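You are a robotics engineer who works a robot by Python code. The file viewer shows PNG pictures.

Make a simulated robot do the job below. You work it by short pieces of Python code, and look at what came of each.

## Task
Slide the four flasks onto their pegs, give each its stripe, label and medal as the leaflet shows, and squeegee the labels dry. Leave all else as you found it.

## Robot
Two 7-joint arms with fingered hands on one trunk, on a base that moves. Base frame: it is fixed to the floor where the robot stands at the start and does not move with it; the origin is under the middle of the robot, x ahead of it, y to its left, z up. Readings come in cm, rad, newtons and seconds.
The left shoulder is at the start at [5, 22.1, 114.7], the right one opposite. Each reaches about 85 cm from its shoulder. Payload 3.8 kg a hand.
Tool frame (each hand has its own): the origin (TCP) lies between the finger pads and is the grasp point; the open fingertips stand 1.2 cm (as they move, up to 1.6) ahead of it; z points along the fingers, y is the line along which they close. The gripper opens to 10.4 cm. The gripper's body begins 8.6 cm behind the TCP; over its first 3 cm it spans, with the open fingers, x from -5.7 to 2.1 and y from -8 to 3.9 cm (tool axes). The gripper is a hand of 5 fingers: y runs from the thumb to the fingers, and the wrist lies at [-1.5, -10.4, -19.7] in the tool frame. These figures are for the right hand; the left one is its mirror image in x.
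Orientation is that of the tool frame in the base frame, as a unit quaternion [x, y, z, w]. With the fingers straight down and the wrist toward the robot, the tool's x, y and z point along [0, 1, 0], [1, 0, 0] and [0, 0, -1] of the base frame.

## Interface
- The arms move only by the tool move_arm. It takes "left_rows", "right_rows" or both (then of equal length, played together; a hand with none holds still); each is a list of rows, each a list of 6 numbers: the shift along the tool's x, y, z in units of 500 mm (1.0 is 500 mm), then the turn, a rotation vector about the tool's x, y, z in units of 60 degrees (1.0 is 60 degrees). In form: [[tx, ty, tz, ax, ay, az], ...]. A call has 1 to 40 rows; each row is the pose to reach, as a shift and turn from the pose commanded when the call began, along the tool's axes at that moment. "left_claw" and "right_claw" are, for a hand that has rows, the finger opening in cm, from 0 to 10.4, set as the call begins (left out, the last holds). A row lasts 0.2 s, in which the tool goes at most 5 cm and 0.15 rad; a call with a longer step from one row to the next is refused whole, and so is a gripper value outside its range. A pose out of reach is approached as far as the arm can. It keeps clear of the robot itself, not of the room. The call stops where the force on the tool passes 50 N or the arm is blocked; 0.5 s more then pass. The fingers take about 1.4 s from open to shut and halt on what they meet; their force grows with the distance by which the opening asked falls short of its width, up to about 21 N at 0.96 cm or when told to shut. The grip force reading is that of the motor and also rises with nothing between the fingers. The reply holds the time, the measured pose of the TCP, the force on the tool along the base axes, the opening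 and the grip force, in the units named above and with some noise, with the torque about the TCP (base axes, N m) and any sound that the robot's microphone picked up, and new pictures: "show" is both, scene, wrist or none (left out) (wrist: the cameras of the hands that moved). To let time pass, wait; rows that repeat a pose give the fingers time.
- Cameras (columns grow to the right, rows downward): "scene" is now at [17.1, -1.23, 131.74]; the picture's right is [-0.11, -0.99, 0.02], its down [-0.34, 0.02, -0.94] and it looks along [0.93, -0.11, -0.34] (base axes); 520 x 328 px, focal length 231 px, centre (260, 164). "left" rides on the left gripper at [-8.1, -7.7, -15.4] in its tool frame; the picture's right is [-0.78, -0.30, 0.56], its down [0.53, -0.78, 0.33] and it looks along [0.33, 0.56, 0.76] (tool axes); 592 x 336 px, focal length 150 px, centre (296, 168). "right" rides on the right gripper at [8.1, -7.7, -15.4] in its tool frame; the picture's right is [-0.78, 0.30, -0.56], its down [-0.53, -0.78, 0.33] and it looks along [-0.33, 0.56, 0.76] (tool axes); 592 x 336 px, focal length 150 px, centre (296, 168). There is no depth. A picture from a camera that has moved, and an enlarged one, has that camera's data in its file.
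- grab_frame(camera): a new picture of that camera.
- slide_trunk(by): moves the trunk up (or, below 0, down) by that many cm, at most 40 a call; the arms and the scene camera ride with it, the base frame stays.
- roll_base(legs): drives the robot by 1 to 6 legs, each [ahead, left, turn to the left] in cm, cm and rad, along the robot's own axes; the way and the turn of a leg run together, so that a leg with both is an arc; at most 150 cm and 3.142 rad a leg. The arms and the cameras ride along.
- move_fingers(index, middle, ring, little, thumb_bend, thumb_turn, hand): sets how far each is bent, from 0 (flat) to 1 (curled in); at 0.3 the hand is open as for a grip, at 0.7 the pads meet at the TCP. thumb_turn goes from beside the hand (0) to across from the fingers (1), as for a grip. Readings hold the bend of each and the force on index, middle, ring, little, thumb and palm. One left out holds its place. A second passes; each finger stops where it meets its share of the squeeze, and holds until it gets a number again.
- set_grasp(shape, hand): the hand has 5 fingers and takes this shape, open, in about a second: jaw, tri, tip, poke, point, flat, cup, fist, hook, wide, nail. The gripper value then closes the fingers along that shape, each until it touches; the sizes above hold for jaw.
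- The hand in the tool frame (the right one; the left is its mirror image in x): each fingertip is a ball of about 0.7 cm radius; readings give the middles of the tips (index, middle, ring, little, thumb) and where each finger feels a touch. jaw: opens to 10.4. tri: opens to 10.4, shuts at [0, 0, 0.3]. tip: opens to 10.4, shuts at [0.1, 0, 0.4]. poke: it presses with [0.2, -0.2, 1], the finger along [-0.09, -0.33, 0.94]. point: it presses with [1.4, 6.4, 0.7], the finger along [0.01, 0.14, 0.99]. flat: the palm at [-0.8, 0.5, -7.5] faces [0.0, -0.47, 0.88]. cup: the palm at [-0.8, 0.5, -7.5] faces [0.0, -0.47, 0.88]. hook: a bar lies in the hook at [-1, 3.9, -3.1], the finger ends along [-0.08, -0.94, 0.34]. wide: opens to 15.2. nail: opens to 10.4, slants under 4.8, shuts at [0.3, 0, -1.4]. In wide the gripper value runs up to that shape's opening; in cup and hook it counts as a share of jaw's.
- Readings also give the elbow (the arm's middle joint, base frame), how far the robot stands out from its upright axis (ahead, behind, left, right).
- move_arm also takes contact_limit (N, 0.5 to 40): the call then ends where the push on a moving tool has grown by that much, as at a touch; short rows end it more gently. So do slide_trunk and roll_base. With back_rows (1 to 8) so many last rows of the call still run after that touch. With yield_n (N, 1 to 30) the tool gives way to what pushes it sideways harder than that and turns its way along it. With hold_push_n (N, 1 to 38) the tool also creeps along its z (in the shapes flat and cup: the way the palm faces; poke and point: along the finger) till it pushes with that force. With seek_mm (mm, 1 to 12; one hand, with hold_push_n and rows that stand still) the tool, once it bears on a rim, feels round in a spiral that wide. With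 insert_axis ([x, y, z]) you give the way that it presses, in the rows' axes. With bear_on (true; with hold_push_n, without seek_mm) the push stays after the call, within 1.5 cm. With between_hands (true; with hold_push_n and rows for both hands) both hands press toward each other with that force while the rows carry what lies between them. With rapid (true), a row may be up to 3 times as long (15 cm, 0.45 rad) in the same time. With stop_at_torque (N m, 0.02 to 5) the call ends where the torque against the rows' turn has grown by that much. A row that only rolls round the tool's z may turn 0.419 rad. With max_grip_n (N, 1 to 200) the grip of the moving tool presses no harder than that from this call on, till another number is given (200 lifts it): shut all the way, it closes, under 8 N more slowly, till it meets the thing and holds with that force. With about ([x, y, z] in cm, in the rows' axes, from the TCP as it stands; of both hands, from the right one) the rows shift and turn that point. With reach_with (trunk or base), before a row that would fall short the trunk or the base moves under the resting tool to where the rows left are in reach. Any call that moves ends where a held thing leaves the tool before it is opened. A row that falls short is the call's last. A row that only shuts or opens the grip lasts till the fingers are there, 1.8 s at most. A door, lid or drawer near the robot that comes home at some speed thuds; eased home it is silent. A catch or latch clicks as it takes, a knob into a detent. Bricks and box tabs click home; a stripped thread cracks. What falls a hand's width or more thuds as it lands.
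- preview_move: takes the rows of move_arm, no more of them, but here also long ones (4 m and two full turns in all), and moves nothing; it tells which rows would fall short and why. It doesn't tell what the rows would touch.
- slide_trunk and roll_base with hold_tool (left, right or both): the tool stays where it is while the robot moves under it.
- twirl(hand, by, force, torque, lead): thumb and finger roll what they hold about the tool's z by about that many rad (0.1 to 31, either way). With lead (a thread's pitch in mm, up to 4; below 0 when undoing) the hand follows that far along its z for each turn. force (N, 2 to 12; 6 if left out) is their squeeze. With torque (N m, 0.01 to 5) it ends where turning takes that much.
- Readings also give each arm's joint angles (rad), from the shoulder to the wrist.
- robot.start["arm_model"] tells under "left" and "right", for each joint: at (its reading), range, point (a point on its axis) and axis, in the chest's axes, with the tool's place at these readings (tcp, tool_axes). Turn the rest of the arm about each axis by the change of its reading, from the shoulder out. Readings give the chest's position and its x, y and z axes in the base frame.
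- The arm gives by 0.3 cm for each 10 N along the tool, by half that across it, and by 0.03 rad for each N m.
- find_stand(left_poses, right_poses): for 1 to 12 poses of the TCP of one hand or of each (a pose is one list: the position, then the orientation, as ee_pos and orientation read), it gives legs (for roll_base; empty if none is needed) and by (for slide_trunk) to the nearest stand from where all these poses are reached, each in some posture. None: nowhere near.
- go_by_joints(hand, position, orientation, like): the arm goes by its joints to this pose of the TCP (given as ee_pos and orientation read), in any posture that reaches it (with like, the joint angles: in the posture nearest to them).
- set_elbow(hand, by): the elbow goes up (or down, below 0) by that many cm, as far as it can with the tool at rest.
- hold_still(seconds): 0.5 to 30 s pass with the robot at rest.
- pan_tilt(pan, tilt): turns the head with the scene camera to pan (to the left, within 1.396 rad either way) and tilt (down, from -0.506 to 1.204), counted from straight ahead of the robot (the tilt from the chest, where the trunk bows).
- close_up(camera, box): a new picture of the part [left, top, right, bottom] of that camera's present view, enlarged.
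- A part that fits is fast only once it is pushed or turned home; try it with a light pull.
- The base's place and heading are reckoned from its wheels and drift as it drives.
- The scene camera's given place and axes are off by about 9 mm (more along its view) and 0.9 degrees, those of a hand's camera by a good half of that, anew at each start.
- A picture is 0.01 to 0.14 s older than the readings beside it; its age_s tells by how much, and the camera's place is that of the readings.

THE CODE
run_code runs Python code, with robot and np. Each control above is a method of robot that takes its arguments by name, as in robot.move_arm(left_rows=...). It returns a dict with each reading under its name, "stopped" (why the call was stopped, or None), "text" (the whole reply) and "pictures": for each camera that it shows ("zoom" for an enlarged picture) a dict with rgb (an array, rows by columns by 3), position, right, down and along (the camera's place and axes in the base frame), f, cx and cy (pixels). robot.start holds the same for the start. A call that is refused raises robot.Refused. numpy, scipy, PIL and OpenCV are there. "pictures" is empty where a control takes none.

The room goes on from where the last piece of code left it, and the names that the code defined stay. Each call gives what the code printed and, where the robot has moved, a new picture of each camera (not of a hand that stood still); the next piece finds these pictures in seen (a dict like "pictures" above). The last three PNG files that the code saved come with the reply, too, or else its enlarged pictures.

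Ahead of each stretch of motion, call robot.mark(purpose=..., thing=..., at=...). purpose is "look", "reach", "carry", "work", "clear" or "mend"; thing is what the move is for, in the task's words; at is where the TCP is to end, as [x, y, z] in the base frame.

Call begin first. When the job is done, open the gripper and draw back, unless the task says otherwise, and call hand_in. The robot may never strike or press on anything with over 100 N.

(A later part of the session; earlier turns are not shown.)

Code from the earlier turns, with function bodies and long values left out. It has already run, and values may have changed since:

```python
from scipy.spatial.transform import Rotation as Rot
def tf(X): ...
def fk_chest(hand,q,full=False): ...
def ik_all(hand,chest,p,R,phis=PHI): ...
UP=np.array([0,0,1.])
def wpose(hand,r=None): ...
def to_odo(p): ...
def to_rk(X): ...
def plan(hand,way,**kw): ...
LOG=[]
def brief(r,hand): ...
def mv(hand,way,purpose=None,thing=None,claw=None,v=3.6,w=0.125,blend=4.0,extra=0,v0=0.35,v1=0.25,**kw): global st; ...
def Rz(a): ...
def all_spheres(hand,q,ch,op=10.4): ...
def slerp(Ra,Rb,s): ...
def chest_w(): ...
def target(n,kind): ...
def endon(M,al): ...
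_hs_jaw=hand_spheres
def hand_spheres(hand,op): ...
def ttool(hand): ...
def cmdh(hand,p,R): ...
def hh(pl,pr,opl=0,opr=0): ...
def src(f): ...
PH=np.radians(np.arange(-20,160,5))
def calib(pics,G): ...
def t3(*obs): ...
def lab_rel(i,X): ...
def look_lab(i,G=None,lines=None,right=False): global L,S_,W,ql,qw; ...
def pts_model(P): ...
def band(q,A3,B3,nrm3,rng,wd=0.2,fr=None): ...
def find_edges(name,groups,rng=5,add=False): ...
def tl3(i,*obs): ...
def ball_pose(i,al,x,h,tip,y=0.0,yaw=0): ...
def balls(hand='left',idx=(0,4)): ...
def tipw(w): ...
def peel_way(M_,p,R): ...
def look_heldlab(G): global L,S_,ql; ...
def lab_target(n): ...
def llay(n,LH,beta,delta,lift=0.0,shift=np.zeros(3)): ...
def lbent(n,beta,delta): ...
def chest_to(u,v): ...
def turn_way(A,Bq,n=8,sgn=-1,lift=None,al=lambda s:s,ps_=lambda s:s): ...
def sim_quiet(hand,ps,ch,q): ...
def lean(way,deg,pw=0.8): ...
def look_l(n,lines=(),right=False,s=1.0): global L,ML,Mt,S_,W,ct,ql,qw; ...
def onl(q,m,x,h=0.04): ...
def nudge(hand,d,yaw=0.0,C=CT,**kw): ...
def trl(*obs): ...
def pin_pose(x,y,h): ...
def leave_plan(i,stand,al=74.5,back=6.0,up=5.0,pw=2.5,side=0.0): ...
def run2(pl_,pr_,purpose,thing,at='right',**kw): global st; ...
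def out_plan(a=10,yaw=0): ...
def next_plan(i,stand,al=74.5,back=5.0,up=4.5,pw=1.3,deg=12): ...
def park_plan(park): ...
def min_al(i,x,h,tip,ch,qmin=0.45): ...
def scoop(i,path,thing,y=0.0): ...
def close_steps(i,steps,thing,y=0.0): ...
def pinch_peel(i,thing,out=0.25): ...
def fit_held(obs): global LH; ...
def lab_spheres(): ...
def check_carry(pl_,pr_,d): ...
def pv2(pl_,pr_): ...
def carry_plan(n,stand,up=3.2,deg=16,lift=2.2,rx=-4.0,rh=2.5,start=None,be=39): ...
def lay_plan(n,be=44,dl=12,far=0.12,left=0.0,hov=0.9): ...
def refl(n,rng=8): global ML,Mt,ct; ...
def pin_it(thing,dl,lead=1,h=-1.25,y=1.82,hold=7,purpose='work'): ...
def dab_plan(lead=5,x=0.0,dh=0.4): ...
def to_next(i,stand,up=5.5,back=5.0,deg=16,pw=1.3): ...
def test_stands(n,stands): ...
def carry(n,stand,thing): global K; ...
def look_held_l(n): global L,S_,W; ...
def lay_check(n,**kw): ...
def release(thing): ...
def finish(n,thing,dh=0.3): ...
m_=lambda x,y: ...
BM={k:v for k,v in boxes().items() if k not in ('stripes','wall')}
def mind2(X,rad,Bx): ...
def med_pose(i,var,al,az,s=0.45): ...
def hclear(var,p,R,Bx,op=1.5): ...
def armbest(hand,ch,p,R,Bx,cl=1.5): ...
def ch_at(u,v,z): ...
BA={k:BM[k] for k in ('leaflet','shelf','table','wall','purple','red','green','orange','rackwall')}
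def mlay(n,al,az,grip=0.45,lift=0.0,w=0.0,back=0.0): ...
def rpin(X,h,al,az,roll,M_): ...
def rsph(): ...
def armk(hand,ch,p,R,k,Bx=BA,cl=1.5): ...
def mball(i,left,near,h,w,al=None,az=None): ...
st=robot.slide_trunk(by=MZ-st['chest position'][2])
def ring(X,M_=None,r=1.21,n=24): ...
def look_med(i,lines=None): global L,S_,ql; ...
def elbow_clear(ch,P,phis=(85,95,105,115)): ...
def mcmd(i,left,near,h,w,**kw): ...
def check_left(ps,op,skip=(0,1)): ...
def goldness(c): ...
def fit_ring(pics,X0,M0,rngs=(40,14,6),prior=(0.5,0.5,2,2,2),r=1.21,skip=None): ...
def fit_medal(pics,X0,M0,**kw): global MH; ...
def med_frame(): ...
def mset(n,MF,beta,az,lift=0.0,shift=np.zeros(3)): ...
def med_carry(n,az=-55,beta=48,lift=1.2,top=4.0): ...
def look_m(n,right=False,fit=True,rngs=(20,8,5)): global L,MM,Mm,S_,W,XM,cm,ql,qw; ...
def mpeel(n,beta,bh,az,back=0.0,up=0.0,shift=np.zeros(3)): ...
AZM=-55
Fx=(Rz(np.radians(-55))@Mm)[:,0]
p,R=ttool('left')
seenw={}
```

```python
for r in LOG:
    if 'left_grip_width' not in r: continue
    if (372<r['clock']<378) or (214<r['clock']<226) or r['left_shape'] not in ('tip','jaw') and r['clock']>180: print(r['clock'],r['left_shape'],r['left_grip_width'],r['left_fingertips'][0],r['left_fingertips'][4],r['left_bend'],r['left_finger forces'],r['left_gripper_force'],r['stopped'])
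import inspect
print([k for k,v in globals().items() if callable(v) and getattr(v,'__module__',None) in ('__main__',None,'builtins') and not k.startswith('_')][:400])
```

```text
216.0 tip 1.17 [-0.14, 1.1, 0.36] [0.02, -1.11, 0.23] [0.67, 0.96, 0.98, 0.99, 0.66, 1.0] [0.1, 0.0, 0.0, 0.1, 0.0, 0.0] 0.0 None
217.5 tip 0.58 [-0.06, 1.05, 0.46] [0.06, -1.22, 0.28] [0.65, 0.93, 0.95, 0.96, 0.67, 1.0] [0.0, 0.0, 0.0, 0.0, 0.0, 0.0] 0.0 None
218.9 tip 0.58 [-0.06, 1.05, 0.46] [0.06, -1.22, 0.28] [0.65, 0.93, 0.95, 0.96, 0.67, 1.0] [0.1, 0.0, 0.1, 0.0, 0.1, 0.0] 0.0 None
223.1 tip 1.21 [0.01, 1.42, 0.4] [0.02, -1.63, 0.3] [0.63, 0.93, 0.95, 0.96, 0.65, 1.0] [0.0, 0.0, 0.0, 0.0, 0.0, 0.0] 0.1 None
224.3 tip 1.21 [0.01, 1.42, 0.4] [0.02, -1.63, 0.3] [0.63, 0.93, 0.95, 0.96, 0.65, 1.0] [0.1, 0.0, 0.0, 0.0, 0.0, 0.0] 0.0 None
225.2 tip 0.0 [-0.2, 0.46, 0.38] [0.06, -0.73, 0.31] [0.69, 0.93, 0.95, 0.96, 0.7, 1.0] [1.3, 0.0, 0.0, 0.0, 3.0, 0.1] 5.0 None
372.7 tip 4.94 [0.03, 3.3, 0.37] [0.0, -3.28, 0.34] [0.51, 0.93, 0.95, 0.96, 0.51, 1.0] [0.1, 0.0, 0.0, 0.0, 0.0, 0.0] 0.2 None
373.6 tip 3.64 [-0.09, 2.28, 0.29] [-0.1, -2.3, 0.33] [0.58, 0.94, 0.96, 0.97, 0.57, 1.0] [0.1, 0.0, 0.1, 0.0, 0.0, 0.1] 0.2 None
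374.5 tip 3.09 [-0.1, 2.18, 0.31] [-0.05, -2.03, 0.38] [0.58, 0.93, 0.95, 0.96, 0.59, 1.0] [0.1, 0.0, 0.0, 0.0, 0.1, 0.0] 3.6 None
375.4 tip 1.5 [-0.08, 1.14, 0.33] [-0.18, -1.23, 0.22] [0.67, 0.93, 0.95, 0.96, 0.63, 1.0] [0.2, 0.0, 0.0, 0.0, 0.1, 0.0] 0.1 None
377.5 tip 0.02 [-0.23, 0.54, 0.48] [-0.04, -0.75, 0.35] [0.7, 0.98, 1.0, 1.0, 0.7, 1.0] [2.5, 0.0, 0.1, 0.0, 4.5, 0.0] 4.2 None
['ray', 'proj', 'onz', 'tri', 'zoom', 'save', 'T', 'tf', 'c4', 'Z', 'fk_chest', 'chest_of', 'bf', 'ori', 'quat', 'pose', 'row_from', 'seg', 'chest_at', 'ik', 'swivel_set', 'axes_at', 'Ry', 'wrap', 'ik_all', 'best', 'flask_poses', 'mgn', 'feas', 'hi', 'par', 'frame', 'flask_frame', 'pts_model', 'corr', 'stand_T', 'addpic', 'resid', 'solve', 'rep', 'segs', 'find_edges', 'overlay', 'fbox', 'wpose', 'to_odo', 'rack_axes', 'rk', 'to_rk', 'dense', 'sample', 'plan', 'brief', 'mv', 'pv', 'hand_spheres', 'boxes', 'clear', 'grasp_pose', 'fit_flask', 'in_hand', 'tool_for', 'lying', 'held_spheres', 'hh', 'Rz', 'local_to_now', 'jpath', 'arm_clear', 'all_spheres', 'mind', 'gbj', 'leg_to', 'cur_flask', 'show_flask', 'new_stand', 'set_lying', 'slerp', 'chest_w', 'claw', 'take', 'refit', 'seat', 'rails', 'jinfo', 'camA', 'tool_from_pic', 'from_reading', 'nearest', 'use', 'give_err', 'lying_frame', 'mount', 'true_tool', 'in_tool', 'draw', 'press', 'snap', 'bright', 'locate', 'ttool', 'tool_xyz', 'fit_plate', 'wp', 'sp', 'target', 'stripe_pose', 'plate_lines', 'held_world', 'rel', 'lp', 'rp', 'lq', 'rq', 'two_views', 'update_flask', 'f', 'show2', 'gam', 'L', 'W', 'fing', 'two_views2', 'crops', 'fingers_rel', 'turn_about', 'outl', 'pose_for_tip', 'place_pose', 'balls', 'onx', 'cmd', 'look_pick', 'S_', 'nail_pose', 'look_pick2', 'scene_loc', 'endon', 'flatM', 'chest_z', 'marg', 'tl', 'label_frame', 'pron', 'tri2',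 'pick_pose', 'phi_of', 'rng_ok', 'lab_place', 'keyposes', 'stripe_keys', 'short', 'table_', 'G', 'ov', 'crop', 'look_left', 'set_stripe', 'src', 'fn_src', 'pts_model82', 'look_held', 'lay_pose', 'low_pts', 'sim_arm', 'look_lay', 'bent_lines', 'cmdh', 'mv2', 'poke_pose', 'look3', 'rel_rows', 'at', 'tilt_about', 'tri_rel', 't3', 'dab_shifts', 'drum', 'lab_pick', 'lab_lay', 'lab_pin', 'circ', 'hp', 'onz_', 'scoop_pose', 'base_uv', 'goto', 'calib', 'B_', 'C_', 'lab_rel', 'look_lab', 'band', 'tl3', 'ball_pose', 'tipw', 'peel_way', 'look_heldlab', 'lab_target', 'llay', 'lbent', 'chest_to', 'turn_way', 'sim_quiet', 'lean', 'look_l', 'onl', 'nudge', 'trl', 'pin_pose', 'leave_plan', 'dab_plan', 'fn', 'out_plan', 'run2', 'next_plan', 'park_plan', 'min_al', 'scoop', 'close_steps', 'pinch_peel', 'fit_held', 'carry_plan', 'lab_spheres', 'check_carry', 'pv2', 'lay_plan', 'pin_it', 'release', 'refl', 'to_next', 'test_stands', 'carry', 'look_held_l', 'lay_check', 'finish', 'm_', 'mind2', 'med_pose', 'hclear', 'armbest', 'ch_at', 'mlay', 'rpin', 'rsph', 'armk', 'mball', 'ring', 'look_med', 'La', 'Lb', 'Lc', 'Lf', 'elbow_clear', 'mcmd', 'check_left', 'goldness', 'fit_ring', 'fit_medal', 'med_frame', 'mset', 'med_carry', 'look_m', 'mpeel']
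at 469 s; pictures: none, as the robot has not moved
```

```python
prev=None
for r in LOG:
    if 'left_bend' not in r: continue
    b=r['left_bend']
    if abs(b[0]-b[4])>0.035 and 130<r['clock']<260:
        if prev is not None: print('   prev',prev['clock'],prev['left_shape'],prev['left_grip_width'],prev['left_fingertips'][0],prev['left_fingertips'][4],prev['left_bend'],prev['left_finger forces'])
        print(r['clock'],r['left_shape'],r['left_grip_width'],r['left_fingertips'][0],r['left_fingertips'][4],b,r['left_finger forces'])
    prev=r
pL,RL=ttool('left'); IB=pL+RL@np.array([0.05,1.45,0.3])-Fx*0.55
E=cm-Fx*1.21
for w in (1.9,4.4,6,8,10.4):
    PLw=(IB-RL@np.array([0.05,w/2+0.5,0.3]),RL); out=[]
    for al in (20,30,40,50,60):
        for az in (-60,-45,-30,-15,0,15,30,45,60):
            for roll in (-60,-30,0,30,60):
                P_=rpin(E+Fx*0.1,0.2,al,az,roll,Mm); out.append((hh(PLw,P_,w)[0],al,az,roll))
    out.sort(reverse=True); print(w,out[:8])
```

```text
1.9 [(-0.37, 60, 15, 30), (-0.37, 60, 0, 30), (-0.37, 60, -15, 60), (-0.37, 60, -15, 30), (-0.37, 60, -30, 60), (-0.37, 60, -30, 30), (-0.37, 60, -30, 0), (-0.37, 60, -45, 60)]
4.4 [(1.05, 20, -30, 0), (1.04, 20, -30, 30), (1.0, 20, -45, 0), (0.96, 20, -60, -30), (0.95, 20, -15, 0), (0.94, 20, -45, 30), (0.94, 20, -45, -30), (0.94, 20, -60, -60)]
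6 [(0.98, 50, -15, 0), (0.98, 40, -15, 0), (0.98, 40, -30, 0), (0.98, 30, -15, 0), (0.98, 30, -30, 30), (0.98, 30, -30, 0), (0.98, 30, -30, -30), (0.98, 30, -45, -60)]
8 [(0.98, 50, 0, 0), (0.98, 50, -15, 30), (0.98, 50, -15, 0), (0.98, 40, 0, 0), (0.98, 40, -15, 30), (0.98, 40, -15, 0), (0.98, 40, -15, -30), (0.98, 40, -15, -60)]
10.4 [(0.98, 40, 0, 0), (0.98, 40, -15, 30), (0.98, 40, -15, 0), (0.98, 30, 0, 0), (0.98, 30, 0, -30), (0.98, 30, -15, 60), (0.98, 30, -15, 30), (0.98, 30, -15, 0)]
at 469 s; pictures: none, as the robot has not moved
```

```python
def hh2(pl,pr,opl,tips=False):
    A=hand_spheres('left',opl); Bq=rsph()
    XA=pl[0]+A[:,:3]@pl[1].T; XB=pr[0]+Bq[:,:3]@pr[1].T; d=np.linalg.norm(XA[:,None]-XB[None],axis=2)-A[:,3][:,None]-Bq[:,3][None]
    if not tips: d[:2,:2]=9
    i,j=np.unravel_index(d.argmin(),d.shape); return round(float(d[i,j]),2),A[i,:3].round(1).tolist(),Bq[j,:3].round(1).tolist()
print(hand_spheres('left',7).round(1))
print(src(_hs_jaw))
ch=chest_w()
for w in (4.4,6,7.5):
    PLw=(IB-RL@np.array([0.05,w/2+0.5,0.3]),RL)
    for al in (35,45,55):
        for az in (-30,-15,0):
            P_=rpin(E+Fx*0.1,0.2,al,az,0,Mm); print(w,al,az,hh2(PLw,P_,w),armk('right',ch,*P_,1)[:2])
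```

```text
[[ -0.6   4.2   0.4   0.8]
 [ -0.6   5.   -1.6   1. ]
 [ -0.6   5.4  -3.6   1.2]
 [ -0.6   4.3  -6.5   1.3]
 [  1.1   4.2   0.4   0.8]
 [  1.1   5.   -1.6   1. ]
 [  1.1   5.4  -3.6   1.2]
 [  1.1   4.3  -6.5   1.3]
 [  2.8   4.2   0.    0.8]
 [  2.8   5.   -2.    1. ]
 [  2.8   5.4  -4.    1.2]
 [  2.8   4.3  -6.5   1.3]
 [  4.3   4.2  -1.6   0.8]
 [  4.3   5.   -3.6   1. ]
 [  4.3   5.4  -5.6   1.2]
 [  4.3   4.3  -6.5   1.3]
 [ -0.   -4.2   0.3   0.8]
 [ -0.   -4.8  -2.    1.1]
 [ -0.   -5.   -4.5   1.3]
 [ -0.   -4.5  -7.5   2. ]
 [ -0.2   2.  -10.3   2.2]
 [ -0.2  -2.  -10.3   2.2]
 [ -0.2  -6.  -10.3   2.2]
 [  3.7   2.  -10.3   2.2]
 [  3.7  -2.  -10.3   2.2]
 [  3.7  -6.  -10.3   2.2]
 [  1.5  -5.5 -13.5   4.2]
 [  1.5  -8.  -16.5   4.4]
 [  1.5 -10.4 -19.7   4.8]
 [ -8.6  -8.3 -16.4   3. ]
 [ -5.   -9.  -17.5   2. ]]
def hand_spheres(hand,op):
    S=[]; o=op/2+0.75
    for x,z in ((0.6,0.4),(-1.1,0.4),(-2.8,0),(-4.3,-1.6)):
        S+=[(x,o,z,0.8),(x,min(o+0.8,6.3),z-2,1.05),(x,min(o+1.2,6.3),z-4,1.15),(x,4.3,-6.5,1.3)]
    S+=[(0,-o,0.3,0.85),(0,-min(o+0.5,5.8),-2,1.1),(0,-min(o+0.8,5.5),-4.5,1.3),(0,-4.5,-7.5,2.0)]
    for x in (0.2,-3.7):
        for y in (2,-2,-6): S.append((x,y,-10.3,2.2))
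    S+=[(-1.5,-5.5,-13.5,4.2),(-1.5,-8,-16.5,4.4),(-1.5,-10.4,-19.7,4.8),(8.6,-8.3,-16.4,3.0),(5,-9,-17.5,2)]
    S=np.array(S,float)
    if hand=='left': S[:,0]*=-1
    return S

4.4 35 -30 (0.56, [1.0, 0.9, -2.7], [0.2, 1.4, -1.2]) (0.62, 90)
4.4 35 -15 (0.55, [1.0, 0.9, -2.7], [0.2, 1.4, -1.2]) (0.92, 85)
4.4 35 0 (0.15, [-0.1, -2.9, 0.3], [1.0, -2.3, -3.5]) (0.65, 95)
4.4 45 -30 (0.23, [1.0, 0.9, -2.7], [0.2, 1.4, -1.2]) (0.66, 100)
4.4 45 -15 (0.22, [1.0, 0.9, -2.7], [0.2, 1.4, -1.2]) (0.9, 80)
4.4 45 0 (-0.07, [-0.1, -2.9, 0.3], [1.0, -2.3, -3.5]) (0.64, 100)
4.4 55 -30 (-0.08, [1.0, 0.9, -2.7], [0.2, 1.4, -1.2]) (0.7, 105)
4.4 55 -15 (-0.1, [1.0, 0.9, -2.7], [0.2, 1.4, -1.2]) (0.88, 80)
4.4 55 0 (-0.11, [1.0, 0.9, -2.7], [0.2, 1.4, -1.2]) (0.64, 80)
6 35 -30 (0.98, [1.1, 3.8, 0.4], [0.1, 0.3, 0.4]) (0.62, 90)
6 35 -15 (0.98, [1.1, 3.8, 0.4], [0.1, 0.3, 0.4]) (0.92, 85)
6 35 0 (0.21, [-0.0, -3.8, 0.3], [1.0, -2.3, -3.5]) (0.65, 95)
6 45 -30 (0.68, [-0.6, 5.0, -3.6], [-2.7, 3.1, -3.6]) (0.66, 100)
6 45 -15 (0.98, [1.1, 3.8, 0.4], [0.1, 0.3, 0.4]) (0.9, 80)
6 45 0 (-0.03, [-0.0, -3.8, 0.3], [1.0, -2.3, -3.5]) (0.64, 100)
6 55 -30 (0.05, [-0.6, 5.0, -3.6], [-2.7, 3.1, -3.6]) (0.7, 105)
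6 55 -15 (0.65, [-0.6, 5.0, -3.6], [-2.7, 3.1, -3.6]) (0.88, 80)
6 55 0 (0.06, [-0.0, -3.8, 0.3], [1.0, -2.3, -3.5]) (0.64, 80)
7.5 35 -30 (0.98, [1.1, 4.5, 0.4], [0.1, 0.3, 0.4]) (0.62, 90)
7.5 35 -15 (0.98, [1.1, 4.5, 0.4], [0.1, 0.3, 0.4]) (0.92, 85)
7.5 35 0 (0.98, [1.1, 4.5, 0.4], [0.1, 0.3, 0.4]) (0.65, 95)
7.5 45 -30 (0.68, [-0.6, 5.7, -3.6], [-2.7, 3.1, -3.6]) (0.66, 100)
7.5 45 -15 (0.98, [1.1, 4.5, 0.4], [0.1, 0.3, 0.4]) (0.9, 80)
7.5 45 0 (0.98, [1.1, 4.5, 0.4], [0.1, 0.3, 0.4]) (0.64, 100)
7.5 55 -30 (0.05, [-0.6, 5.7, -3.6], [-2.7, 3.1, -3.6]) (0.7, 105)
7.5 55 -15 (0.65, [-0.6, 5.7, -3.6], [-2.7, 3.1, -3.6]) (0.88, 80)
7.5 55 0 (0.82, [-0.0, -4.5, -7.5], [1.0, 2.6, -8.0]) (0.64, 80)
at 469 s; pictures: none, as the robot has not moved
```

```python
def tip_spheres(op):
    o=op/2+0.68
    S=[(0.1,o,0.4,0.75),(0.2,min(o+0.95,6.3),-1.4,0.95),(0.5,min(o+1.3,6.3),-3.6,1.1),(0.8,2.8+min(1.5,op*0.22),-6.3,1.3),(1.0,2.6,-8,1.4)]
    for x,z in ((-1,-2.4),(-2.7,-3.0),(-4.4,-3.9)): S+=[(x,3.1,z-0.6,1.1),(x,0.9,z-0.3,1.0),(x,2.8,-7,1.3)]
    S+=[(0.1,-o,0.3,0.8),(0.1,-min(o+0.7,5.8),-1.9,1.1),(0,-min(max(o+0.8,4.0),5.5),-4.8,1.4),(0,-4.5,-7.8,2.0)]
    for x in (0.2,-3.7):
        for y in (1.8,-2,-5): S.append((x,y,-10.3,2.2))
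    S+=[(-1.5,-5.5,-13.5,4.2),(-1.5,-8,-16.5,4.2),(-1.5,-10.4,-19.7,4.5),(8.6,-8.3,-16.4,3.0),(5,-9,-17.5,2)]
    S=np.array(S,float); S[:,0]*=-1; return S
def hh2(pl,pr,opl,tips=False):
    A=tip_spheres(opl); Bq=rsph()
    XA=pl[0]+A[:,:3]@pl[1].T; XB=pr[0]+Bq[:,:3]@pr[1].T; d=np.linalg.norm(XA[:,None]-XB[None],axis=2)-A[:,3][:,None]-Bq[:,3][None]
    if not tips: d[:2,:2]=9
    i,j=np.unravel_index(d.argmin(),d.shape); return round(float(d[i,j]),2),A[i,:3].round(1).tolist(),Bq[j,:3].round(1).tolist()
print(st['left_fingertips'])
for w in (6,7,8):
    PLw=(IB-RL@np.array([0.05,w/2+0.5,0.3]),RL)
    for al in (25,35,45):
        for az in (-25,-15,-5):
            P_=rpin(E+Fx*0.3,0.35,al,az,0,Mm); S=rsph(); X=P_[0]+S[:,:3]@P_[1].T
            print(w,al,az,hh2(PLw,P_,w),armk('right',ch,*P_,1)[:2],mind2(X[2:],S[2:,3],BM),'finger el',np.degrees(np.arcsin(-(P_[1]@[-0.09,-0.33,0.94])[2])).round())
print(BM.keys())
```

```text
[[0.0, 1.64, 0.36], [0.8, -0.31, -4.77], [2.35, -0.75, -5.55], [3.58, -0.75, -6.27], [-0.07, -1.62, 0.32]]
6 25 -25 (0.62, [1.0, 0.9, -2.7], [0.2, 1.4, -1.2]) (-0.5, 0) (-0.3, 'table', 22) finger el 44.0
6 25 -15 (0.55, [1.0, 0.9, -2.7], [0.2, 1.4, -1.2]) (-0.5, 0) (-0.3, 'table', 22) finger el 44.0
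6 25 -5 (0.48, [1.0, 0.9, -2.7], [0.2, 1.4, -1.2]) (-0.5, 0) (-0.3, 'table', 22) finger el 44.0
6 35 -25 (0.3, [1.0, 0.9, -2.7], [0.2, 1.4, -1.2]) (0.74, 90) (1.6, 'orange', 25) finger el 54.0
6 35 -15 (0.24, [1.0, 0.9, -2.7], [0.2, 1.4, -1.2]) (0.93, 85) (1.7, 'orange', 25) finger el 54.0
6 35 -5 (0.18, [1.0, 0.9, -2.7], [0.2, 1.4, -1.2]) (0.74, 95) (1.7, 'orange', 25) finger el 54.0
6 45 -25 (-0.01, [1.0, 0.9, -2.7], [0.2, 1.4, -1.2]) (0.78, 100) (2.0, 'orange', 25) finger el 64.0
6 45 -15 (-0.05, [1.0, 0.9, -2.7], [0.2, 1.4, -1.2]) (0.9, 80) (2.1, 'orange', 25) finger el 64.0
6 45 -5 (-0.09, [1.0, 0.9, -2.7], [0.2, 1.4, -1.2]) (0.73, 80) (2.1, 'orange', 25) finger el 64.0
7 25 -25 (0.63, [1.0, 0.9, -2.7], [0.2, 1.4, -1.2]) (-0.5, 0) (-0.3, 'table', 22) finger el 44.0
7 25 -15 (0.54, [1.0, 0.9, -2.7], [0.2, 1.4, -1.2]) (-0.5, 0) (-0.3, 'table', 22) finger el 44.0
7 25 -5 (0.43, [1.0, 0.9, -2.7], [0.2, 1.4, -1.2]) (-0.5, 0) (-0.3, 'table', 22) finger el 44.0
7 35 -25 (0.34, [1.0, 0.9, -2.7], [0.2, 1.4, -1.2]) (0.74, 90) (1.6, 'orange', 25) finger el 54.0
7 35 -15 (0.26, [1.0, 0.9, -2.7], [0.2, 1.4, -1.2]) (0.93, 85) (1.7, 'orange', 25) finger el 54.0
7 35 -5 (0.18, [1.0, 0.9, -2.7], [0.2, 1.4, -1.2]) (0.74, 95) (1.7, 'orange', 25) finger el 54.0
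7 45 -25 (0.06, [1.0, 0.9, -2.7], [0.2, 1.4, -1.2]) (0.78, 100) (2.0, 'orange', 25) finger el 64.0
7 45 -15 (0.02, [1.0, 0.9, -2.7], [0.2, 1.4, -1.2]) (0.9, 80) (2.1, 'orange', 25) finger el 64.0
7 45 -5 (-0.03, [1.0, 0.9, -2.7], [0.2, 1.4, -1.2]) (0.73, 80) (2.1, 'orange', 25) finger el 64.0
8 25 -25 (0.74, [1.0, 0.9, -2.7], [0.2, 1.4, -1.2]) (-0.5, 0) (-0.3, 'table', 22) finger el 44.0
8 25 -15 (0.63, [1.0, 0.9, -2.7], [0.2, 1.4, -1.2]) (-0.5, 0) (-0.3, 'table', 22) finger el 44.0
8 25 -5 (0.5, [1.0, 0.9, -2.7], [0.2, 1.4, -1.2]) (-0.5, 0) (-0.3, 'table', 22) finger el 44.0
8 35 -25 (0.48, [1.0, 0.9, -2.7], [0.2, 1.4, -1.2]) (0.74, 90) (1.6, 'orange', 25) finger el 54.0
8 35 -15 (0.39, [1.0, 0.9, -2.7], [0.2, 1.4, -1.2]) (0.93, 85) (1.7, 'orange', 25) finger el 54.0
8 35 -5 (0.3, [1.0, 0.9, -2.7], [0.2, 1.4, -1.2]) (0.74, 95) (1.7, 'orange', 25) finger el 54.0
8 45 -25 (0.26, [1.0, 0.9, -2.7], [0.2, 1.4, -1.2]) (0.78, 100) (2.0, 'orange', 25) finger el 64.0
8 45 -15 (0.2, [1.0, 0.9, -2.7], [0.2, 1.4, -1.2]) (0.9, 80) (2.1, 'orange', 25) finger el 64.0
8 45 -5 (0.15, [1.0, 0.9, -2.7], [0.2, 1.4, -1.2]) (0.73, 80) (2.1, 'orange', 25) finger el 64.0
dict_keys(['table', 'rackwall', 'beds', 'labels', 'green', 'greenneck', 'orange', 'orangeneck', 'purple', 'purpleneck', 'red', 'redneck', 'leaflet', 'shelf', 'holder', 'wall'])
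at 469 s; pictures: none, as the robot has not moved
```

```python
Fy=np.cross(UP,Fx); res=[]
for pit in (0,7):
  RLp=Rot.from_rotvec(Fy*np.radians(pit)).as_matrix()@RL
  print('pit',pit,'line el',np.degrees(np.arcsin(-RLp[2,1])).round(1))
  for w in (3.6,4.4,5.2,6,7,8.5):
    PLw=(IB-RLp@np.array([0.05,w/2+0.5,0.3]),RLp); o=[]
    for al in (30,35,40):
        for az in (-35,-25,-15,-5):
            for roll in (-30,-15,0,15,30):
                P_=rpin(E+Fx*0.3,0.35,al,az,roll,Mm); S=rsph(); X=P_[0]+S[:,:3]@P_[1].T
                e=mind2(X[2:],S[2:,3],BM)
                if e[0]>=1.0: o.append((hh2(PLw,P_,w),al,az,roll,e[0]))
    o.sort(key=lambda a:-a[0][0]); S=tip_spheres(w); X=PLw[0]+S[:,:3]@PLw[1].T
    print(' w',w,'left env',mind2(X[1:],S[1:,3],BM)); [print('    ',a) for a in o[:3]]
```

```text
pit 0 line el 8.0
 w 3.6 left env (0.8, 'orange', 13)
     ((0.79, [1.0, 0.9, -2.7], [0.2, 1.4, -1.2]), 30, -25, 15, 1.3)
     ((0.78, [1.0, 0.9, -2.7], [0.2, 1.4, -1.2]), 30, -35, 0, 1.0)
     ((0.78, [-0.1, -3.2, -1.9], [0.5, 2.4, -3.5]), 30, -25, 0, 1.4)
 w 4.4 left env (1.1, 'orange', 13)
     ((0.69, [1.0, 0.9, -2.7], [0.2, 1.4, -1.2]), 30, -25, -15, 1.2)
     ((0.66, [1.0, 0.9, -2.7], [0.2, 1.4, -1.2]), 30, -25, 15, 1.3)
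     ((0.63, [1.0, 0.9, -2.7], [0.2, 1.4, -1.2]), 30, -35, 0, 1.0)
 w 5.2 left env (1.5, 'orange', 0)
     ((0.58, [1.0, 0.9, -2.7], [0.2, 1.4, -1.2]), 30, -25, 15, 1.3)
     ((0.57, [1.0, 0.9, -2.7], [0.2, 1.4, -1.2]), 30, -35, 15, 1.2)
     ((0.53, [1.0, 0.9, -2.7], [0.2, 1.4, -1.2]), 30, -35, 0, 1.0)
 w 6 left env (1.5, 'orange', 0)
     ((0.59, [1.0, 0.9, -2.7], [0.2, 1.4, -1.2]), 30, -35, 15, 1.2)
     ((0.57, [1.0, 0.9, -2.7], [0.2, 1.4, -1.2]), 30, -25, 15, 1.3)
     ((0.53, [1.0, 0.9, -2.7], [0.2, 1.4, -1.2]), 30, -15, 15, 1.4)
 w 7 left env (1.5, 'orange', 0)
     ((0.7, [1.0, 0.9, -2.7], [0.2, 1.4, -1.2]), 35, -15, 30, 1.1)
     ((0.69, [1.0, 0.9, -2.7], [0.2, 1.4, -1.2]), 30, -35, 15, 1.2)
     ((0.64, [1.0, 0.9, -2.7], [0.2, 1.4, -1.2]), 30, -25, 15, 1.3)
 w 8.5 left env (1.5, 'orange', 0)
     ((0.98, [1.0, 3.1, -3.0], [0.2, 1.4, -1.2]), 30, -5, 30, 1.4)
     ((0.83, [1.0, 3.1, -3.0], [0.2, 1.4, -1.2]), 35, -5, 30, 1.6)
     ((0.82, [1.0, 0.9, -2.7], [0.2, 1.4, -1.2]), 30, -15, 15, 1.4)
pit 7 line el 14.8
 w 3.6 left env (1.3, 'orange', 0)
     ((0.86, [1.0, 0.9, -2.7], [0.2, 1.4, -1.2]), 30, -35, 15, 1.2)
     ((0.74, [-0.1, -2.5, 0.3], [0.2, 1.4, -1.2]), 30, -25, 15, 1.3)
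     ((0.72, [-0.1, -3.2, -1.9], [0.5, 2.4, -3.5]), 35, -25, 15, 1.6)
 w 4.4 left env (1.3, 'orange', 0)
     ((0.79, [1.0, 0.9, -2.7], [0.2, 1.4, -1.2]), 30, -25, 0, 1.4)
     ((0.78, [1.0, 0.9, -2.7], [0.2, 1.4, -1.2]), 30, -25, 15, 1.3)
     ((0.77, [1.0, 0.9, -2.7], [0.2, 1.4, -1.2]), 30, -35, 0, 1.0)
 w 5.2 left env (1.3, 'orange', 0)
     ((0.71, [1.0, 0.9, -2.7], [0.2, 1.4, -1.2]), 30, -25, -15, 1.2)
     ((0.69, [1.0, 0.9, -2.7], [0.2, 1.4, -1.2]), 30, -15, 15, 1.4)
     ((0.68, [1.0, 0.9, -2.7], [0.2, 1.4, -1.2]), 30, -25, 15, 1.3)
 w 6 left env (1.3, 'orange', 0)
     ((0.64, [1.0, 0.9, -2.7], [0.2, 1.4, -1.2]), 30, -35, 15, 1.2)
     ((0.64, [1.0, 0.9, -2.7], [0.2, 1.4, -1.2]), 30, -25, 15, 1.3)
     ((0.63, [1.0, 0.9, -2.7], [0.2, 1.4, -1.2]), 30, -15, 15, 1.4)
 w 7 left env (1.3, 'orange', 0)
     ((0.72, [1.0, 0.9, -2.7], [0.2, 1.4, -1.2]), 35, -15, 30, 1.1)
     ((0.71, [1.0, 0.9, -2.7], [0.2, 1.4, -1.2]), 30, -35, 15, 1.2)
     ((0.68, [1.0, 0.9, -2.7], [0.2, 1.4, -1.2]), 30, -25, 15, 1.3)
 w 8.5 left env (1.3, 'orange', 0)
     ((1.01, [1.0, 0.9, -2.7], [0.2, 1.4, -1.2]), 30, -5, 30, 1.4)
     ((0.92, [1.0, 0.9, -2.7], [0.2, 1.4, -1.2]), 30, -25, 15, 1.3)
     ((0.92, [1.0, 3.1, -3.0], [0.2, 1.4, -1.2]), 35, -15, 30, 1.1)
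at 469 s; pictures: none, as the robot has not moved
```

```python
print(BA.keys())
for pit in (8,14):
  RLp=Rot.from_rotvec(Fy*np.radians(pit)).as_matrix()@RL
  for w in (7,8.5):
    PLw=(IB-RLp@np.array([0.05,w/2+0.5,0.3]),RLp); o=[]
    for al in (42,):
        for az in (-25,-15,-5,5):
            for roll in (0,15,30,45):
                P_=rpin(E+Fx*0.3,0.35,al,az,roll,Mm); S=rsph(); X=P_[0]+S[:,:3]@P_[1].T
                e=mind2(X[2:],S[2:,3],BM)
                if e[0]>=1.0: o.append((hh2(PLw,P_,w),al,az,roll,e[0],armk('right',ch,*P_,1)[:2]))
    o.sort(key=lambda a:-a[0][0]); S=tip_spheres(w); X=PLw[0]+S[:,:3]@PLw[1].T
    print('pit',pit,' w',w,'left env',mind2(X[1:],S[1:,3],BM),armk('left',ch,*PLw,1,Bx=BM)[:2]); [print('    ',a) for a in o[:5]]
```

```text
dict_keys(['leaflet', 'shelf', 'table', 'wall', 'purple', 'red', 'green', 'orange', 'rackwall'])
pit 8  w 7 left env (1.3, 'orange', 0) (0.45, 125)
     ((0.56, [1.0, 0.9, -2.7], [0.2, 1.4, -1.2]), 42, -25, 30, 1.3, (0.82, 95))
     ((0.56, [1.0, 0.9, -2.7], [0.2, 1.4, -1.2]), 42, -15, 30, 1.6, (0.65, 85))
     ((0.35, [1.0, 0.9, -2.7], [0.2, 1.4, -1.2]), 42, -25, 15, 2.1, (0.96, 90))
     ((0.34, [1.0, 0.9, -2.7], [0.2, 1.4, -1.2]), 42, -15, 15, 2.1, (0.78, 95))
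     ((0.31, [1.0, 0.9, -2.7], [0.2, 1.4, -1.2]), 42, -5, 15, 2.0, (0.61, 100))
pit 8  w 8.5 left env (1.3, 'orange', 0) (0.43, 125)
     ((0.87, [-0.1, -4.9, 0.3], [0.0, -4.0, -5.5]), 42, -15, 45, 1.3, (0.54, 100))
     ((0.78, [1.0, 3.1, -3.0], [0.2, 1.4, -1.2]), 42, -5, 30, 2.0, (0.49, 100))
     ((0.72, [1.0, 3.1, -3.0], [0.2, 1.4, -1.2]), 42, -15, 30, 1.6, (0.65, 85))
     ((0.65, [1.0, 3.1, -3.0], [0.2, 1.4, -1.2]), 42, -25, 30, 1.3, (0.82, 95))
     ((0.6, [1.0, 0.9, -2.7], [0.2, 1.4, -1.2]), 42, -15, 15, 2.1, (0.78, 95))
pit 14  w 7 left env (1.1, 'orange', 0) (0.47, 125)
     ((0.62, [1.0, 0.9, -2.7], [0.2, 1.4, -1.2]), 42, -15, 30, 1.6, (0.65, 85))
     ((0.61, [1.0, 0.9, -2.7], [0.2, 1.4, -1.2]), 42, -25, 30, 1.3, (0.82, 95))
     ((0.44, [1.0, 0.9, -2.7], [0.2, 1.4, -1.2]), 42, -25, 15, 2.1, (0.96, 90))
     ((0.44, [1.0, 0.9, -2.7], [0.2, 1.4, -1.2]), 42, -15, 15, 2.1, (0.78, 95))
     ((0.43, [1.0, 0.9, -2.7], [0.2, 1.4, -1.2]), 42, -5, 15, 2.0, (0.61, 100))
pit 14  w 8.5 left env (1.1, 'orange', 0) (0.48, 125)
     ((1.02, [1.0, 3.1, -3.0], [0.2, 1.4, -1.2]), 42, -15, 45, 1.3, (0.54, 100))
     ((0.87, [1.0, 3.1, -3.0], [0.2, 1.4, -1.2]), 42, -15, 30, 1.6, (0.65, 85))
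     ((0.83, [1.0, 0.9, -2.7], [0.5, 2.4, -3.5]), 42, -5, 30, 2.0, (0.49, 100))
     ((0.79, [1.0, 3.1, -3.0], [0.2, 1.4, -1.2]), 42, -25, 30, 1.3, (0.82, 95))
     ((0.64, [1.0, 0.9, -2.7], [0.5, 2.4, -3.5]), 42, -25, 15, 2.1, (0.96, 90))
at 469 s; pictures: none, as the robot has not moved
```

```python
WO=8.0; RAL,RAZ,RRO=42,-15,30
IBt=lambda w:np.array([0.05,w/2+0.5,0.3])
RLp=Rot.from_rotvec(Fy*np.radians(8)).as_matrix()@RL
PLh=cmdh('left',IB+UP*0.6-RLp@IBt(WO),RLp)
def rp_(x,y,h,n=None):
    "right pin pose: ball centre x along the slope from the low rim, y sideways (to the left-near), ball bottom h above the flask"
    M_,c_=(Mm,cm) if n is None else target(n,'m'); F_=(Rz(np.radians(AZM))@M_)[:,0]
    return cmdh('right',*rpin(c_+F_*(x-1.21)+np.cross(UP,F_)*y,h,RAL,RAZ,RRO,M_))
AZM=-55
Hr=rp_(-0.3,-1.6,1.3)
p,R=wpose('right'); print(to_rk(p),to_rk(Hr[0]),Rot.from_matrix(Hr[1]@R.T).as_rotvec())
Ar=(Hr[0]-Mm[:,0]*6+Mm[:,1]*2.5+UP*1.0,Hr[1])
pr_,_=plan('right',[(*Ar,3),Hr],v=2.6,w=0.125,v0=0.5,v1=0.3); print(len(pr_))
p0,R0_=wpose('left')
pl_=[(p0+(PLh[0]-p0)*s+UP*e,slerp(R0_,PLh[1],t)) for s,e,t in ((0.3,0.4,0),(0.6,0.5,0.1),(0.85,0.4,0.3),(0.95,0.25,0.6),(1,0.1,0.85),(1,0,1))]
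for k,P_ in enumerate(pr_):
    S=rsph(); X=P_[0]+S[:,:3]@P_[1].T; print(k,hh2(pl_[min(k,5)],P_,WO,True),mind2(X,S[:,3],BM))
Q,m,e=sim_quiet('right',pr_,chest_w(),np.array(st['right_joint angles'])); print(Q[-1].round(2),m.round(2),e,min(mind2(*[x[-6:] for x in all_spheres('right',q,chest_w(),0)],BM) for q in Q))
check_left(pl_,1.9); pv2(pl_,pr_)
```

```text
[-12.311 -32.998  11.864] [ -6.137 -16.803   6.373] [ 0.035  0.409 -0.144]
10
0 (10.66, [-8.6, -8.3, -16.4], [-2.7, 3.1, -3.6]) (10.5, 'table', 0)
1 (8.89, [-0.1, -5.4, -1.9], [0.1, 0.3, 0.4]) (9.8, 'table', 0)
2 (6.89, [-0.1, -5.4, -1.9], [0.1, 0.3, 0.4]) (9.1, 'table', 0)
3 (5.51, [-0.1, -4.7, 0.3], [0.1, 0.3, 0.4]) (8.3, 'table', 0)
4 (5.01, [-0.1, -4.7, 0.3], [0.1, 0.3, 0.4]) (7.4, 'beds', 0)
5 (4.97, [-0.1, -4.7, 0.3], [0.1, 0.3, 0.4]) (5.3, 'rackwall', 0)
6 (4.61, [-0.1, -4.7, 0.3], [0.1, 0.3, 0.4]) (3.6, 'orange', 0)
7 (3.41, [-0.1, -4.7, 0.3], [1.0, -2.3, -3.5]) (2.1, 'orange', 0)
8 (2.36, [-0.1, -4.7, 0.3], [1.0, -2.3, -3.5]) (1.4, 'orange', 0)
9 (1.77, [-0.1, 4.7, 0.4], [0.1, 0.3, 0.4]) (1.2, 'orange', 0)
[ 1.49  0.93 -1.14  1.84 -0.6   0.75  2.37] [1.47 1.23 1.42 0.58 2.26 0.87 0.63] 2.8499748720005376e-06 (0.7, 'table', 2)
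hand (1.4, 'orange', 12, 0) [-0.1 -1.6  0.3] arm (14.2, 'leaflet', 2) margins [0.39 0.85 0.71 0.48 1.28 0.48 2.33] err 0.0 end q [ 2.54  0.47 -1.79  1.98 -1.45  1.51 -0.67]
every row is in reach
left fingertips at the last pose, as now bent (base frame): [[68.8, -9.2, 94.6], [66.4, -8.9, 99.5], [64.4, -8.6, 99.9], [63.3, -8.2, 100.2], [67.7, -12.1, 95.6]]
right fingertips at the last pose, as now bent (base frame): [[69.5, -9.9, 94.4], [72.6, -13.0, 97.0], [74.4, -13.4, 96.8], [75.7, -13.7, 96.7], [71.0, -12.9, 97.2]]
at 469 s; pictures: scene
```

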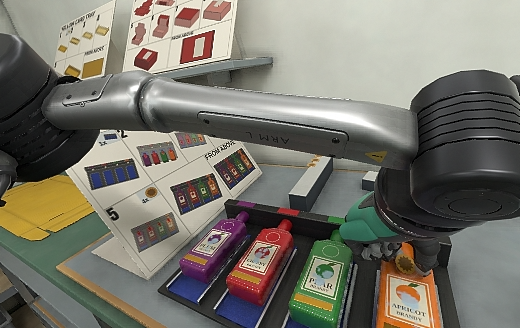

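```python
print('elbow now',tf(np.array(st['right_elbow'])) if False else st['right_elbow'])
def rel_(q,ch=None):
    ch=ch or chest_w(); P=fk_chest('right',q,True)[2]@ch[1].T+ch[0]; return np.round(tf(P[3]),1),np.round(tf(P[5]),1)
q0=np.array(st['right_joint angles']); print(q0,rel_(q0))
for RAL,RAZ,RRO in ((42,-15,30),(42,-15,15),(48,-15,30),(48,-15,15),(48,-5,15),(55,-10,20),(55,-10,0),(48,-25,30)):
    Hr=rp_(0.3,0,0.0); Ar=(Hr[0]-Mm[:,0]*8+Mm[:,1]*2.5+UP*2.0,Hr[1]); pr_,_=plan('right',[(*Ar,3),Hr],v=2.6,w=0.125,v0=0.5,v1=0.3)
    Q,m,e=sim_quiet('right',pr_,chest_w(),q0); PLw=(IB-RLp@IBt(WO),RLp)
    print(RAL,RAZ,RRO,Q[-1].round(2),m.min().round(2),rel_(Q[-1]),hh2(PLw,rpin(E+Fx*0.3,0.35,RAL,RAZ,RRO,Mm),WO))
```

```text
elbow now [55.18, -68.27, 100.6]
[ 1.499  1.388 -0.913  1.962 -0.452  1.168  2.058] (array([ 29.3, -82.9, 100.7]), array([ 57.5, -68.6, 110.2]))
42 -15 30 [ 1.48  0.91 -1.17  1.85 -0.63  0.7   2.37] 0.58 (array([ 40.6, -75.9,  95. ]), array([ 63.4, -52.5,  99. ])) (0.74, [1.0, 0.9, -2.7], [0.2, 1.4, -1.2])
42 -15 15 [ 1.44  0.82 -1.11  1.73 -0.55  0.89  2.08] 0.59 (array([ 42. , -74. ,  93.7]), array([ 66.2, -52.2,  98.5])) (0.49, [1.0, 0.9, -2.7], [0.2, 1.4, -1.2])
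48 -15 30 [ 1.55  0.9  -1.2   1.86 -0.76  0.73  2.5 ] 0.5 (array([ 41.2, -75.7,  96.4]), array([ 63.2, -51.8, 101.3])) (0.61, [1.0, 3.1, -3.0], [0.2, 1.4, -1.2])
48 -15 15 [ 1.51  0.81 -1.13  1.74 -0.66  0.91  2.18] 0.59 (array([ 42.5, -73.9,  95. ]), array([ 66. , -51.6, 100.8])) (0.38, [1.0, 0.9, -2.7], [0.2, 1.4, -1.2])
48 -5 15 [ 1.51  0.92 -1.17  1.9  -0.74  0.68  2.31] 0.57 (array([ 40.5, -76.2,  95.8]), array([ 62.3, -52. , 100.8])) (0.36, [1.0, 0.9, -2.7], [0.2, 1.4, -1.2])
55 -10 20 [ 1.61  0.88 -1.2   1.87 -0.87  0.78  2.49] 0.51 (array([ 41.9, -75.3,  97.3]), array([ 63. , -50.8, 103.4])) (0.32, [1.0, 0.9, -2.7], [0.5, 2.4, -3.5])
55 -10 0 [ 1.57  0.76 -1.13  1.7  -0.75  1.03  2.09] 0.59 (array([ 43.9, -72.7,  96. ]), array([ 66.8, -50.3, 103.4])) (-0.18, [1.0, 0.9, -2.7], [0.5, 2.4, -3.5])
48 -25 30 [ 1.55  0.79 -1.17  1.69 -0.67  0.95  2.36] 0.59 (array([ 43.2, -73.4,  95.7]), array([ 66.9, -51.2, 101.2])) (0.54, [1.0, 3.1, -3.0], [0.2, 1.4, -1.2])
at 469 s; pictures: none, as the robot has not moved
```

```python
RAL,RAZ,RRO=44,-15,30
ch=chest_w(); p,R=wpose('right'); Qs,mg,el=ik_all('right',ch,p,R,PH)
for i in range(len(PH)):
    q=Qs[i,1]; e=rel_(q)[0]
    if 100<e[2]<116 and mg[i,1]>0:
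        Hr=rp_(0.3,0,0.0); Ar=(Hr[0]-Mm[:,0]*8+Mm[:,1]*2.5+UP*2.0,Hr[1]); pr_,_=plan('right',[(*Ar,3),Hr],v=2.6,w=0.125,v0=0.5,v1=0.3)
        Q,m,er=sim_quiet('right',pr_,ch,q); print(np.degrees(PH[i]).round(),e,mg[i,1].round(2),'->',Q[-1].round(2),m.min().round(2),rel_(Q[-1])[0])
print([ (r['clock'],np.round(r['right_elbow'],0).tolist(),r['right_joint angles']) for r in LOG if 425<r['clock']<440][:6])
```

```text
70.0 [ 29.6 -82.8 100.2] 0.56 -> [ 1.46  0.89 -1.12  1.86 -0.72  0.72  2.45] 0.56 [ 40.7 -75.6  94.6]
75.0 [ 29.  -83.  102.2] 0.56 -> [ 1.71  0.94 -1.43  1.86 -0.44  0.64  2.25] 0.58 [ 41.  -76.4  99. ]
80.0 [ 28.5 -83.  104.2] 0.56 -> [ 2.03  0.93 -1.81  1.86 -0.06  0.6   1.97] 0.58 [ 41.2 -76.3 104.2]
85.0 [ 28.1 -82.9 106.3] 0.26 -> [ 2.26  0.87 -2.09  1.86  0.25  0.61  1.73] 0.3 [ 41.3 -75.3 108.2]
90.0 [ 27.8 -82.6 108.3] 0.01 -> [ 2.37  0.82 -2.24  1.86  0.43  0.64  1.59] 0.07 [ 41.4 -74.4 110.5]
[(425.5, [63.0, -44.0, 106.0], [2.3, 0.234, -1.67, 1.33, -0.356, 0.606, 2.196]), (428.8, [63.0, -41.0, 103.0], [2.215, 0.129, -1.691, 1.281, -0.374, 0.527, 2.147]), (431.3, [63.0, -41.0, 103.0], [2.185, 0.138, -1.691, 1.3, -0.377, 0.503, 2.124]), (433.9, [63.0, -41.0, 103.0], [2.183, 0.131, -1.689, 1.286, -0.377, 0.513, 2.121]), (439.4, [63.0, -42.0, 105.0], [2.276, 0.169, -1.726, 1.438, -0.367, 0.422, 2.204])]
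at 469 s; pictures: none, as the robot has not moved
```

```python
Hr=rp_(-0.3,-1.7,1.3)
robot.mark(purpose='reach',thing='medal',at=[float(x) for x in to_odo(Hr[0]).round(1)])
st=robot.set_elbow(hand='right',by=3.0); LOG.append(st); brief(st,'right')
Ar=(Hr[0]-Mm[:,0]*6+Mm[:,1]*2.5+UP*1.0,Hr[1])
pr_,_=plan('right',[(*Ar,3),Hr],v=2.6,w=0.125,v0=0.5,v1=0.3)
Q,m,er=sim_quiet('right',pr_,chest_w(),np.array(st['right_joint angles'])); print(Q[-1].round(2),m.min().round(2),rel_(Q[-1])[0])
p0,R0_=wpose('left')
pl_=[(p0+(PLh[0]-p0)*s+UP*e,slerp(R0_,PLh[1],t)) for s,e,t in ((0.3,0.4,0),(0.6,0.5,0.1),(0.85,0.4,0.3),(0.95,0.25,0.6),(1,0.1,0.85),(1,0,1))]
if rel_(Q[-1])[0][2]>98.5:
    run2(pl_,pr_,'reach','medal',left_claw=WO)
    print(st['left_fingertips'])
    look_m('orange',right=True,fit=False)
```

```text
t=470.5 stop=None right rk=[-12.33 -33.    11.84] F=[-0.1, 1.3, 0.1] T=[-0.01, -0.01, 0.01] w=0.01 gf=0.2 ff=[0.1, 0.0, 0.0, 0.1, 0.1, 0.0] el=[ 29. -83. 103.] q=[1.909, 1.419, -1.367, 1.96, -0.372, 1.138, 1.986]
[ 1.8   0.97 -1.51  1.84 -0.35  0.68  2.2 ] 0.58 [ 40.3 -77.1 100.7]
t=473.2 stop=None left rk=[ -7.86 -16.8    7.26] F=[1.0, -0.2, 0.5] T=[0.01, -0.01, 0.0] w=8.0 gf=0.1 ff=[0.0, 0.0, 0.0, 0.1, 0.1, 0.0] el=[ 44.   1. 118.] q=[2.534, 0.469, -1.784, 1.983, -1.463, 1.513, -0.658]
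   | left joints allow a turn about the tool's z of: [1.745, -4.363]
   | right joints allow a turn about the tool's z of: [0.873, -5.76]
t=473.2 stop=None right rk=[ -5.88 -16.78   6.59] F=[-0.7, 0.5, -0.2] T=[0.02, 0.0, -0.05] w=0.01 gf=0.0 ff=[0.1, 0.1, 0.1, 0.1, 0.0, 0.0] el=[ 41. -77. 101.] q=[1.78, 0.972, -1.475, 1.841, -0.38, 0.681, 2.229]
   | left joints allow a turn about the tool's z of: [1.745, -4.363]
   | right joints allow a turn about the tool's z of: [0.873, -5.76]
[[0.01, 4.76, 0.42], [0.8, -0.31, -4.77], [2.35, -0.75, -5.55], [3.58, -0.75, -6.27], [0.07, -4.76, 0.31]]
locate 112 rms 0.56 true [ -7.7  -16.75   7.28] off [0.15 0.05 0.02] [ 0.002 -0.002 -0.   ]
locate 66 rms 0.69 true [ -5.99 -16.72   6.47] off [-0.12  0.06 -0.11] [ 0.     0.001 -0.001]
index (left,far,up) [0.6  1.01 1.41]
thumb (left,far,up) [-6.3  -4.63  3.9 ]
at 473 s; pictures: scene, right, left, l.png, s.png, w.png
```

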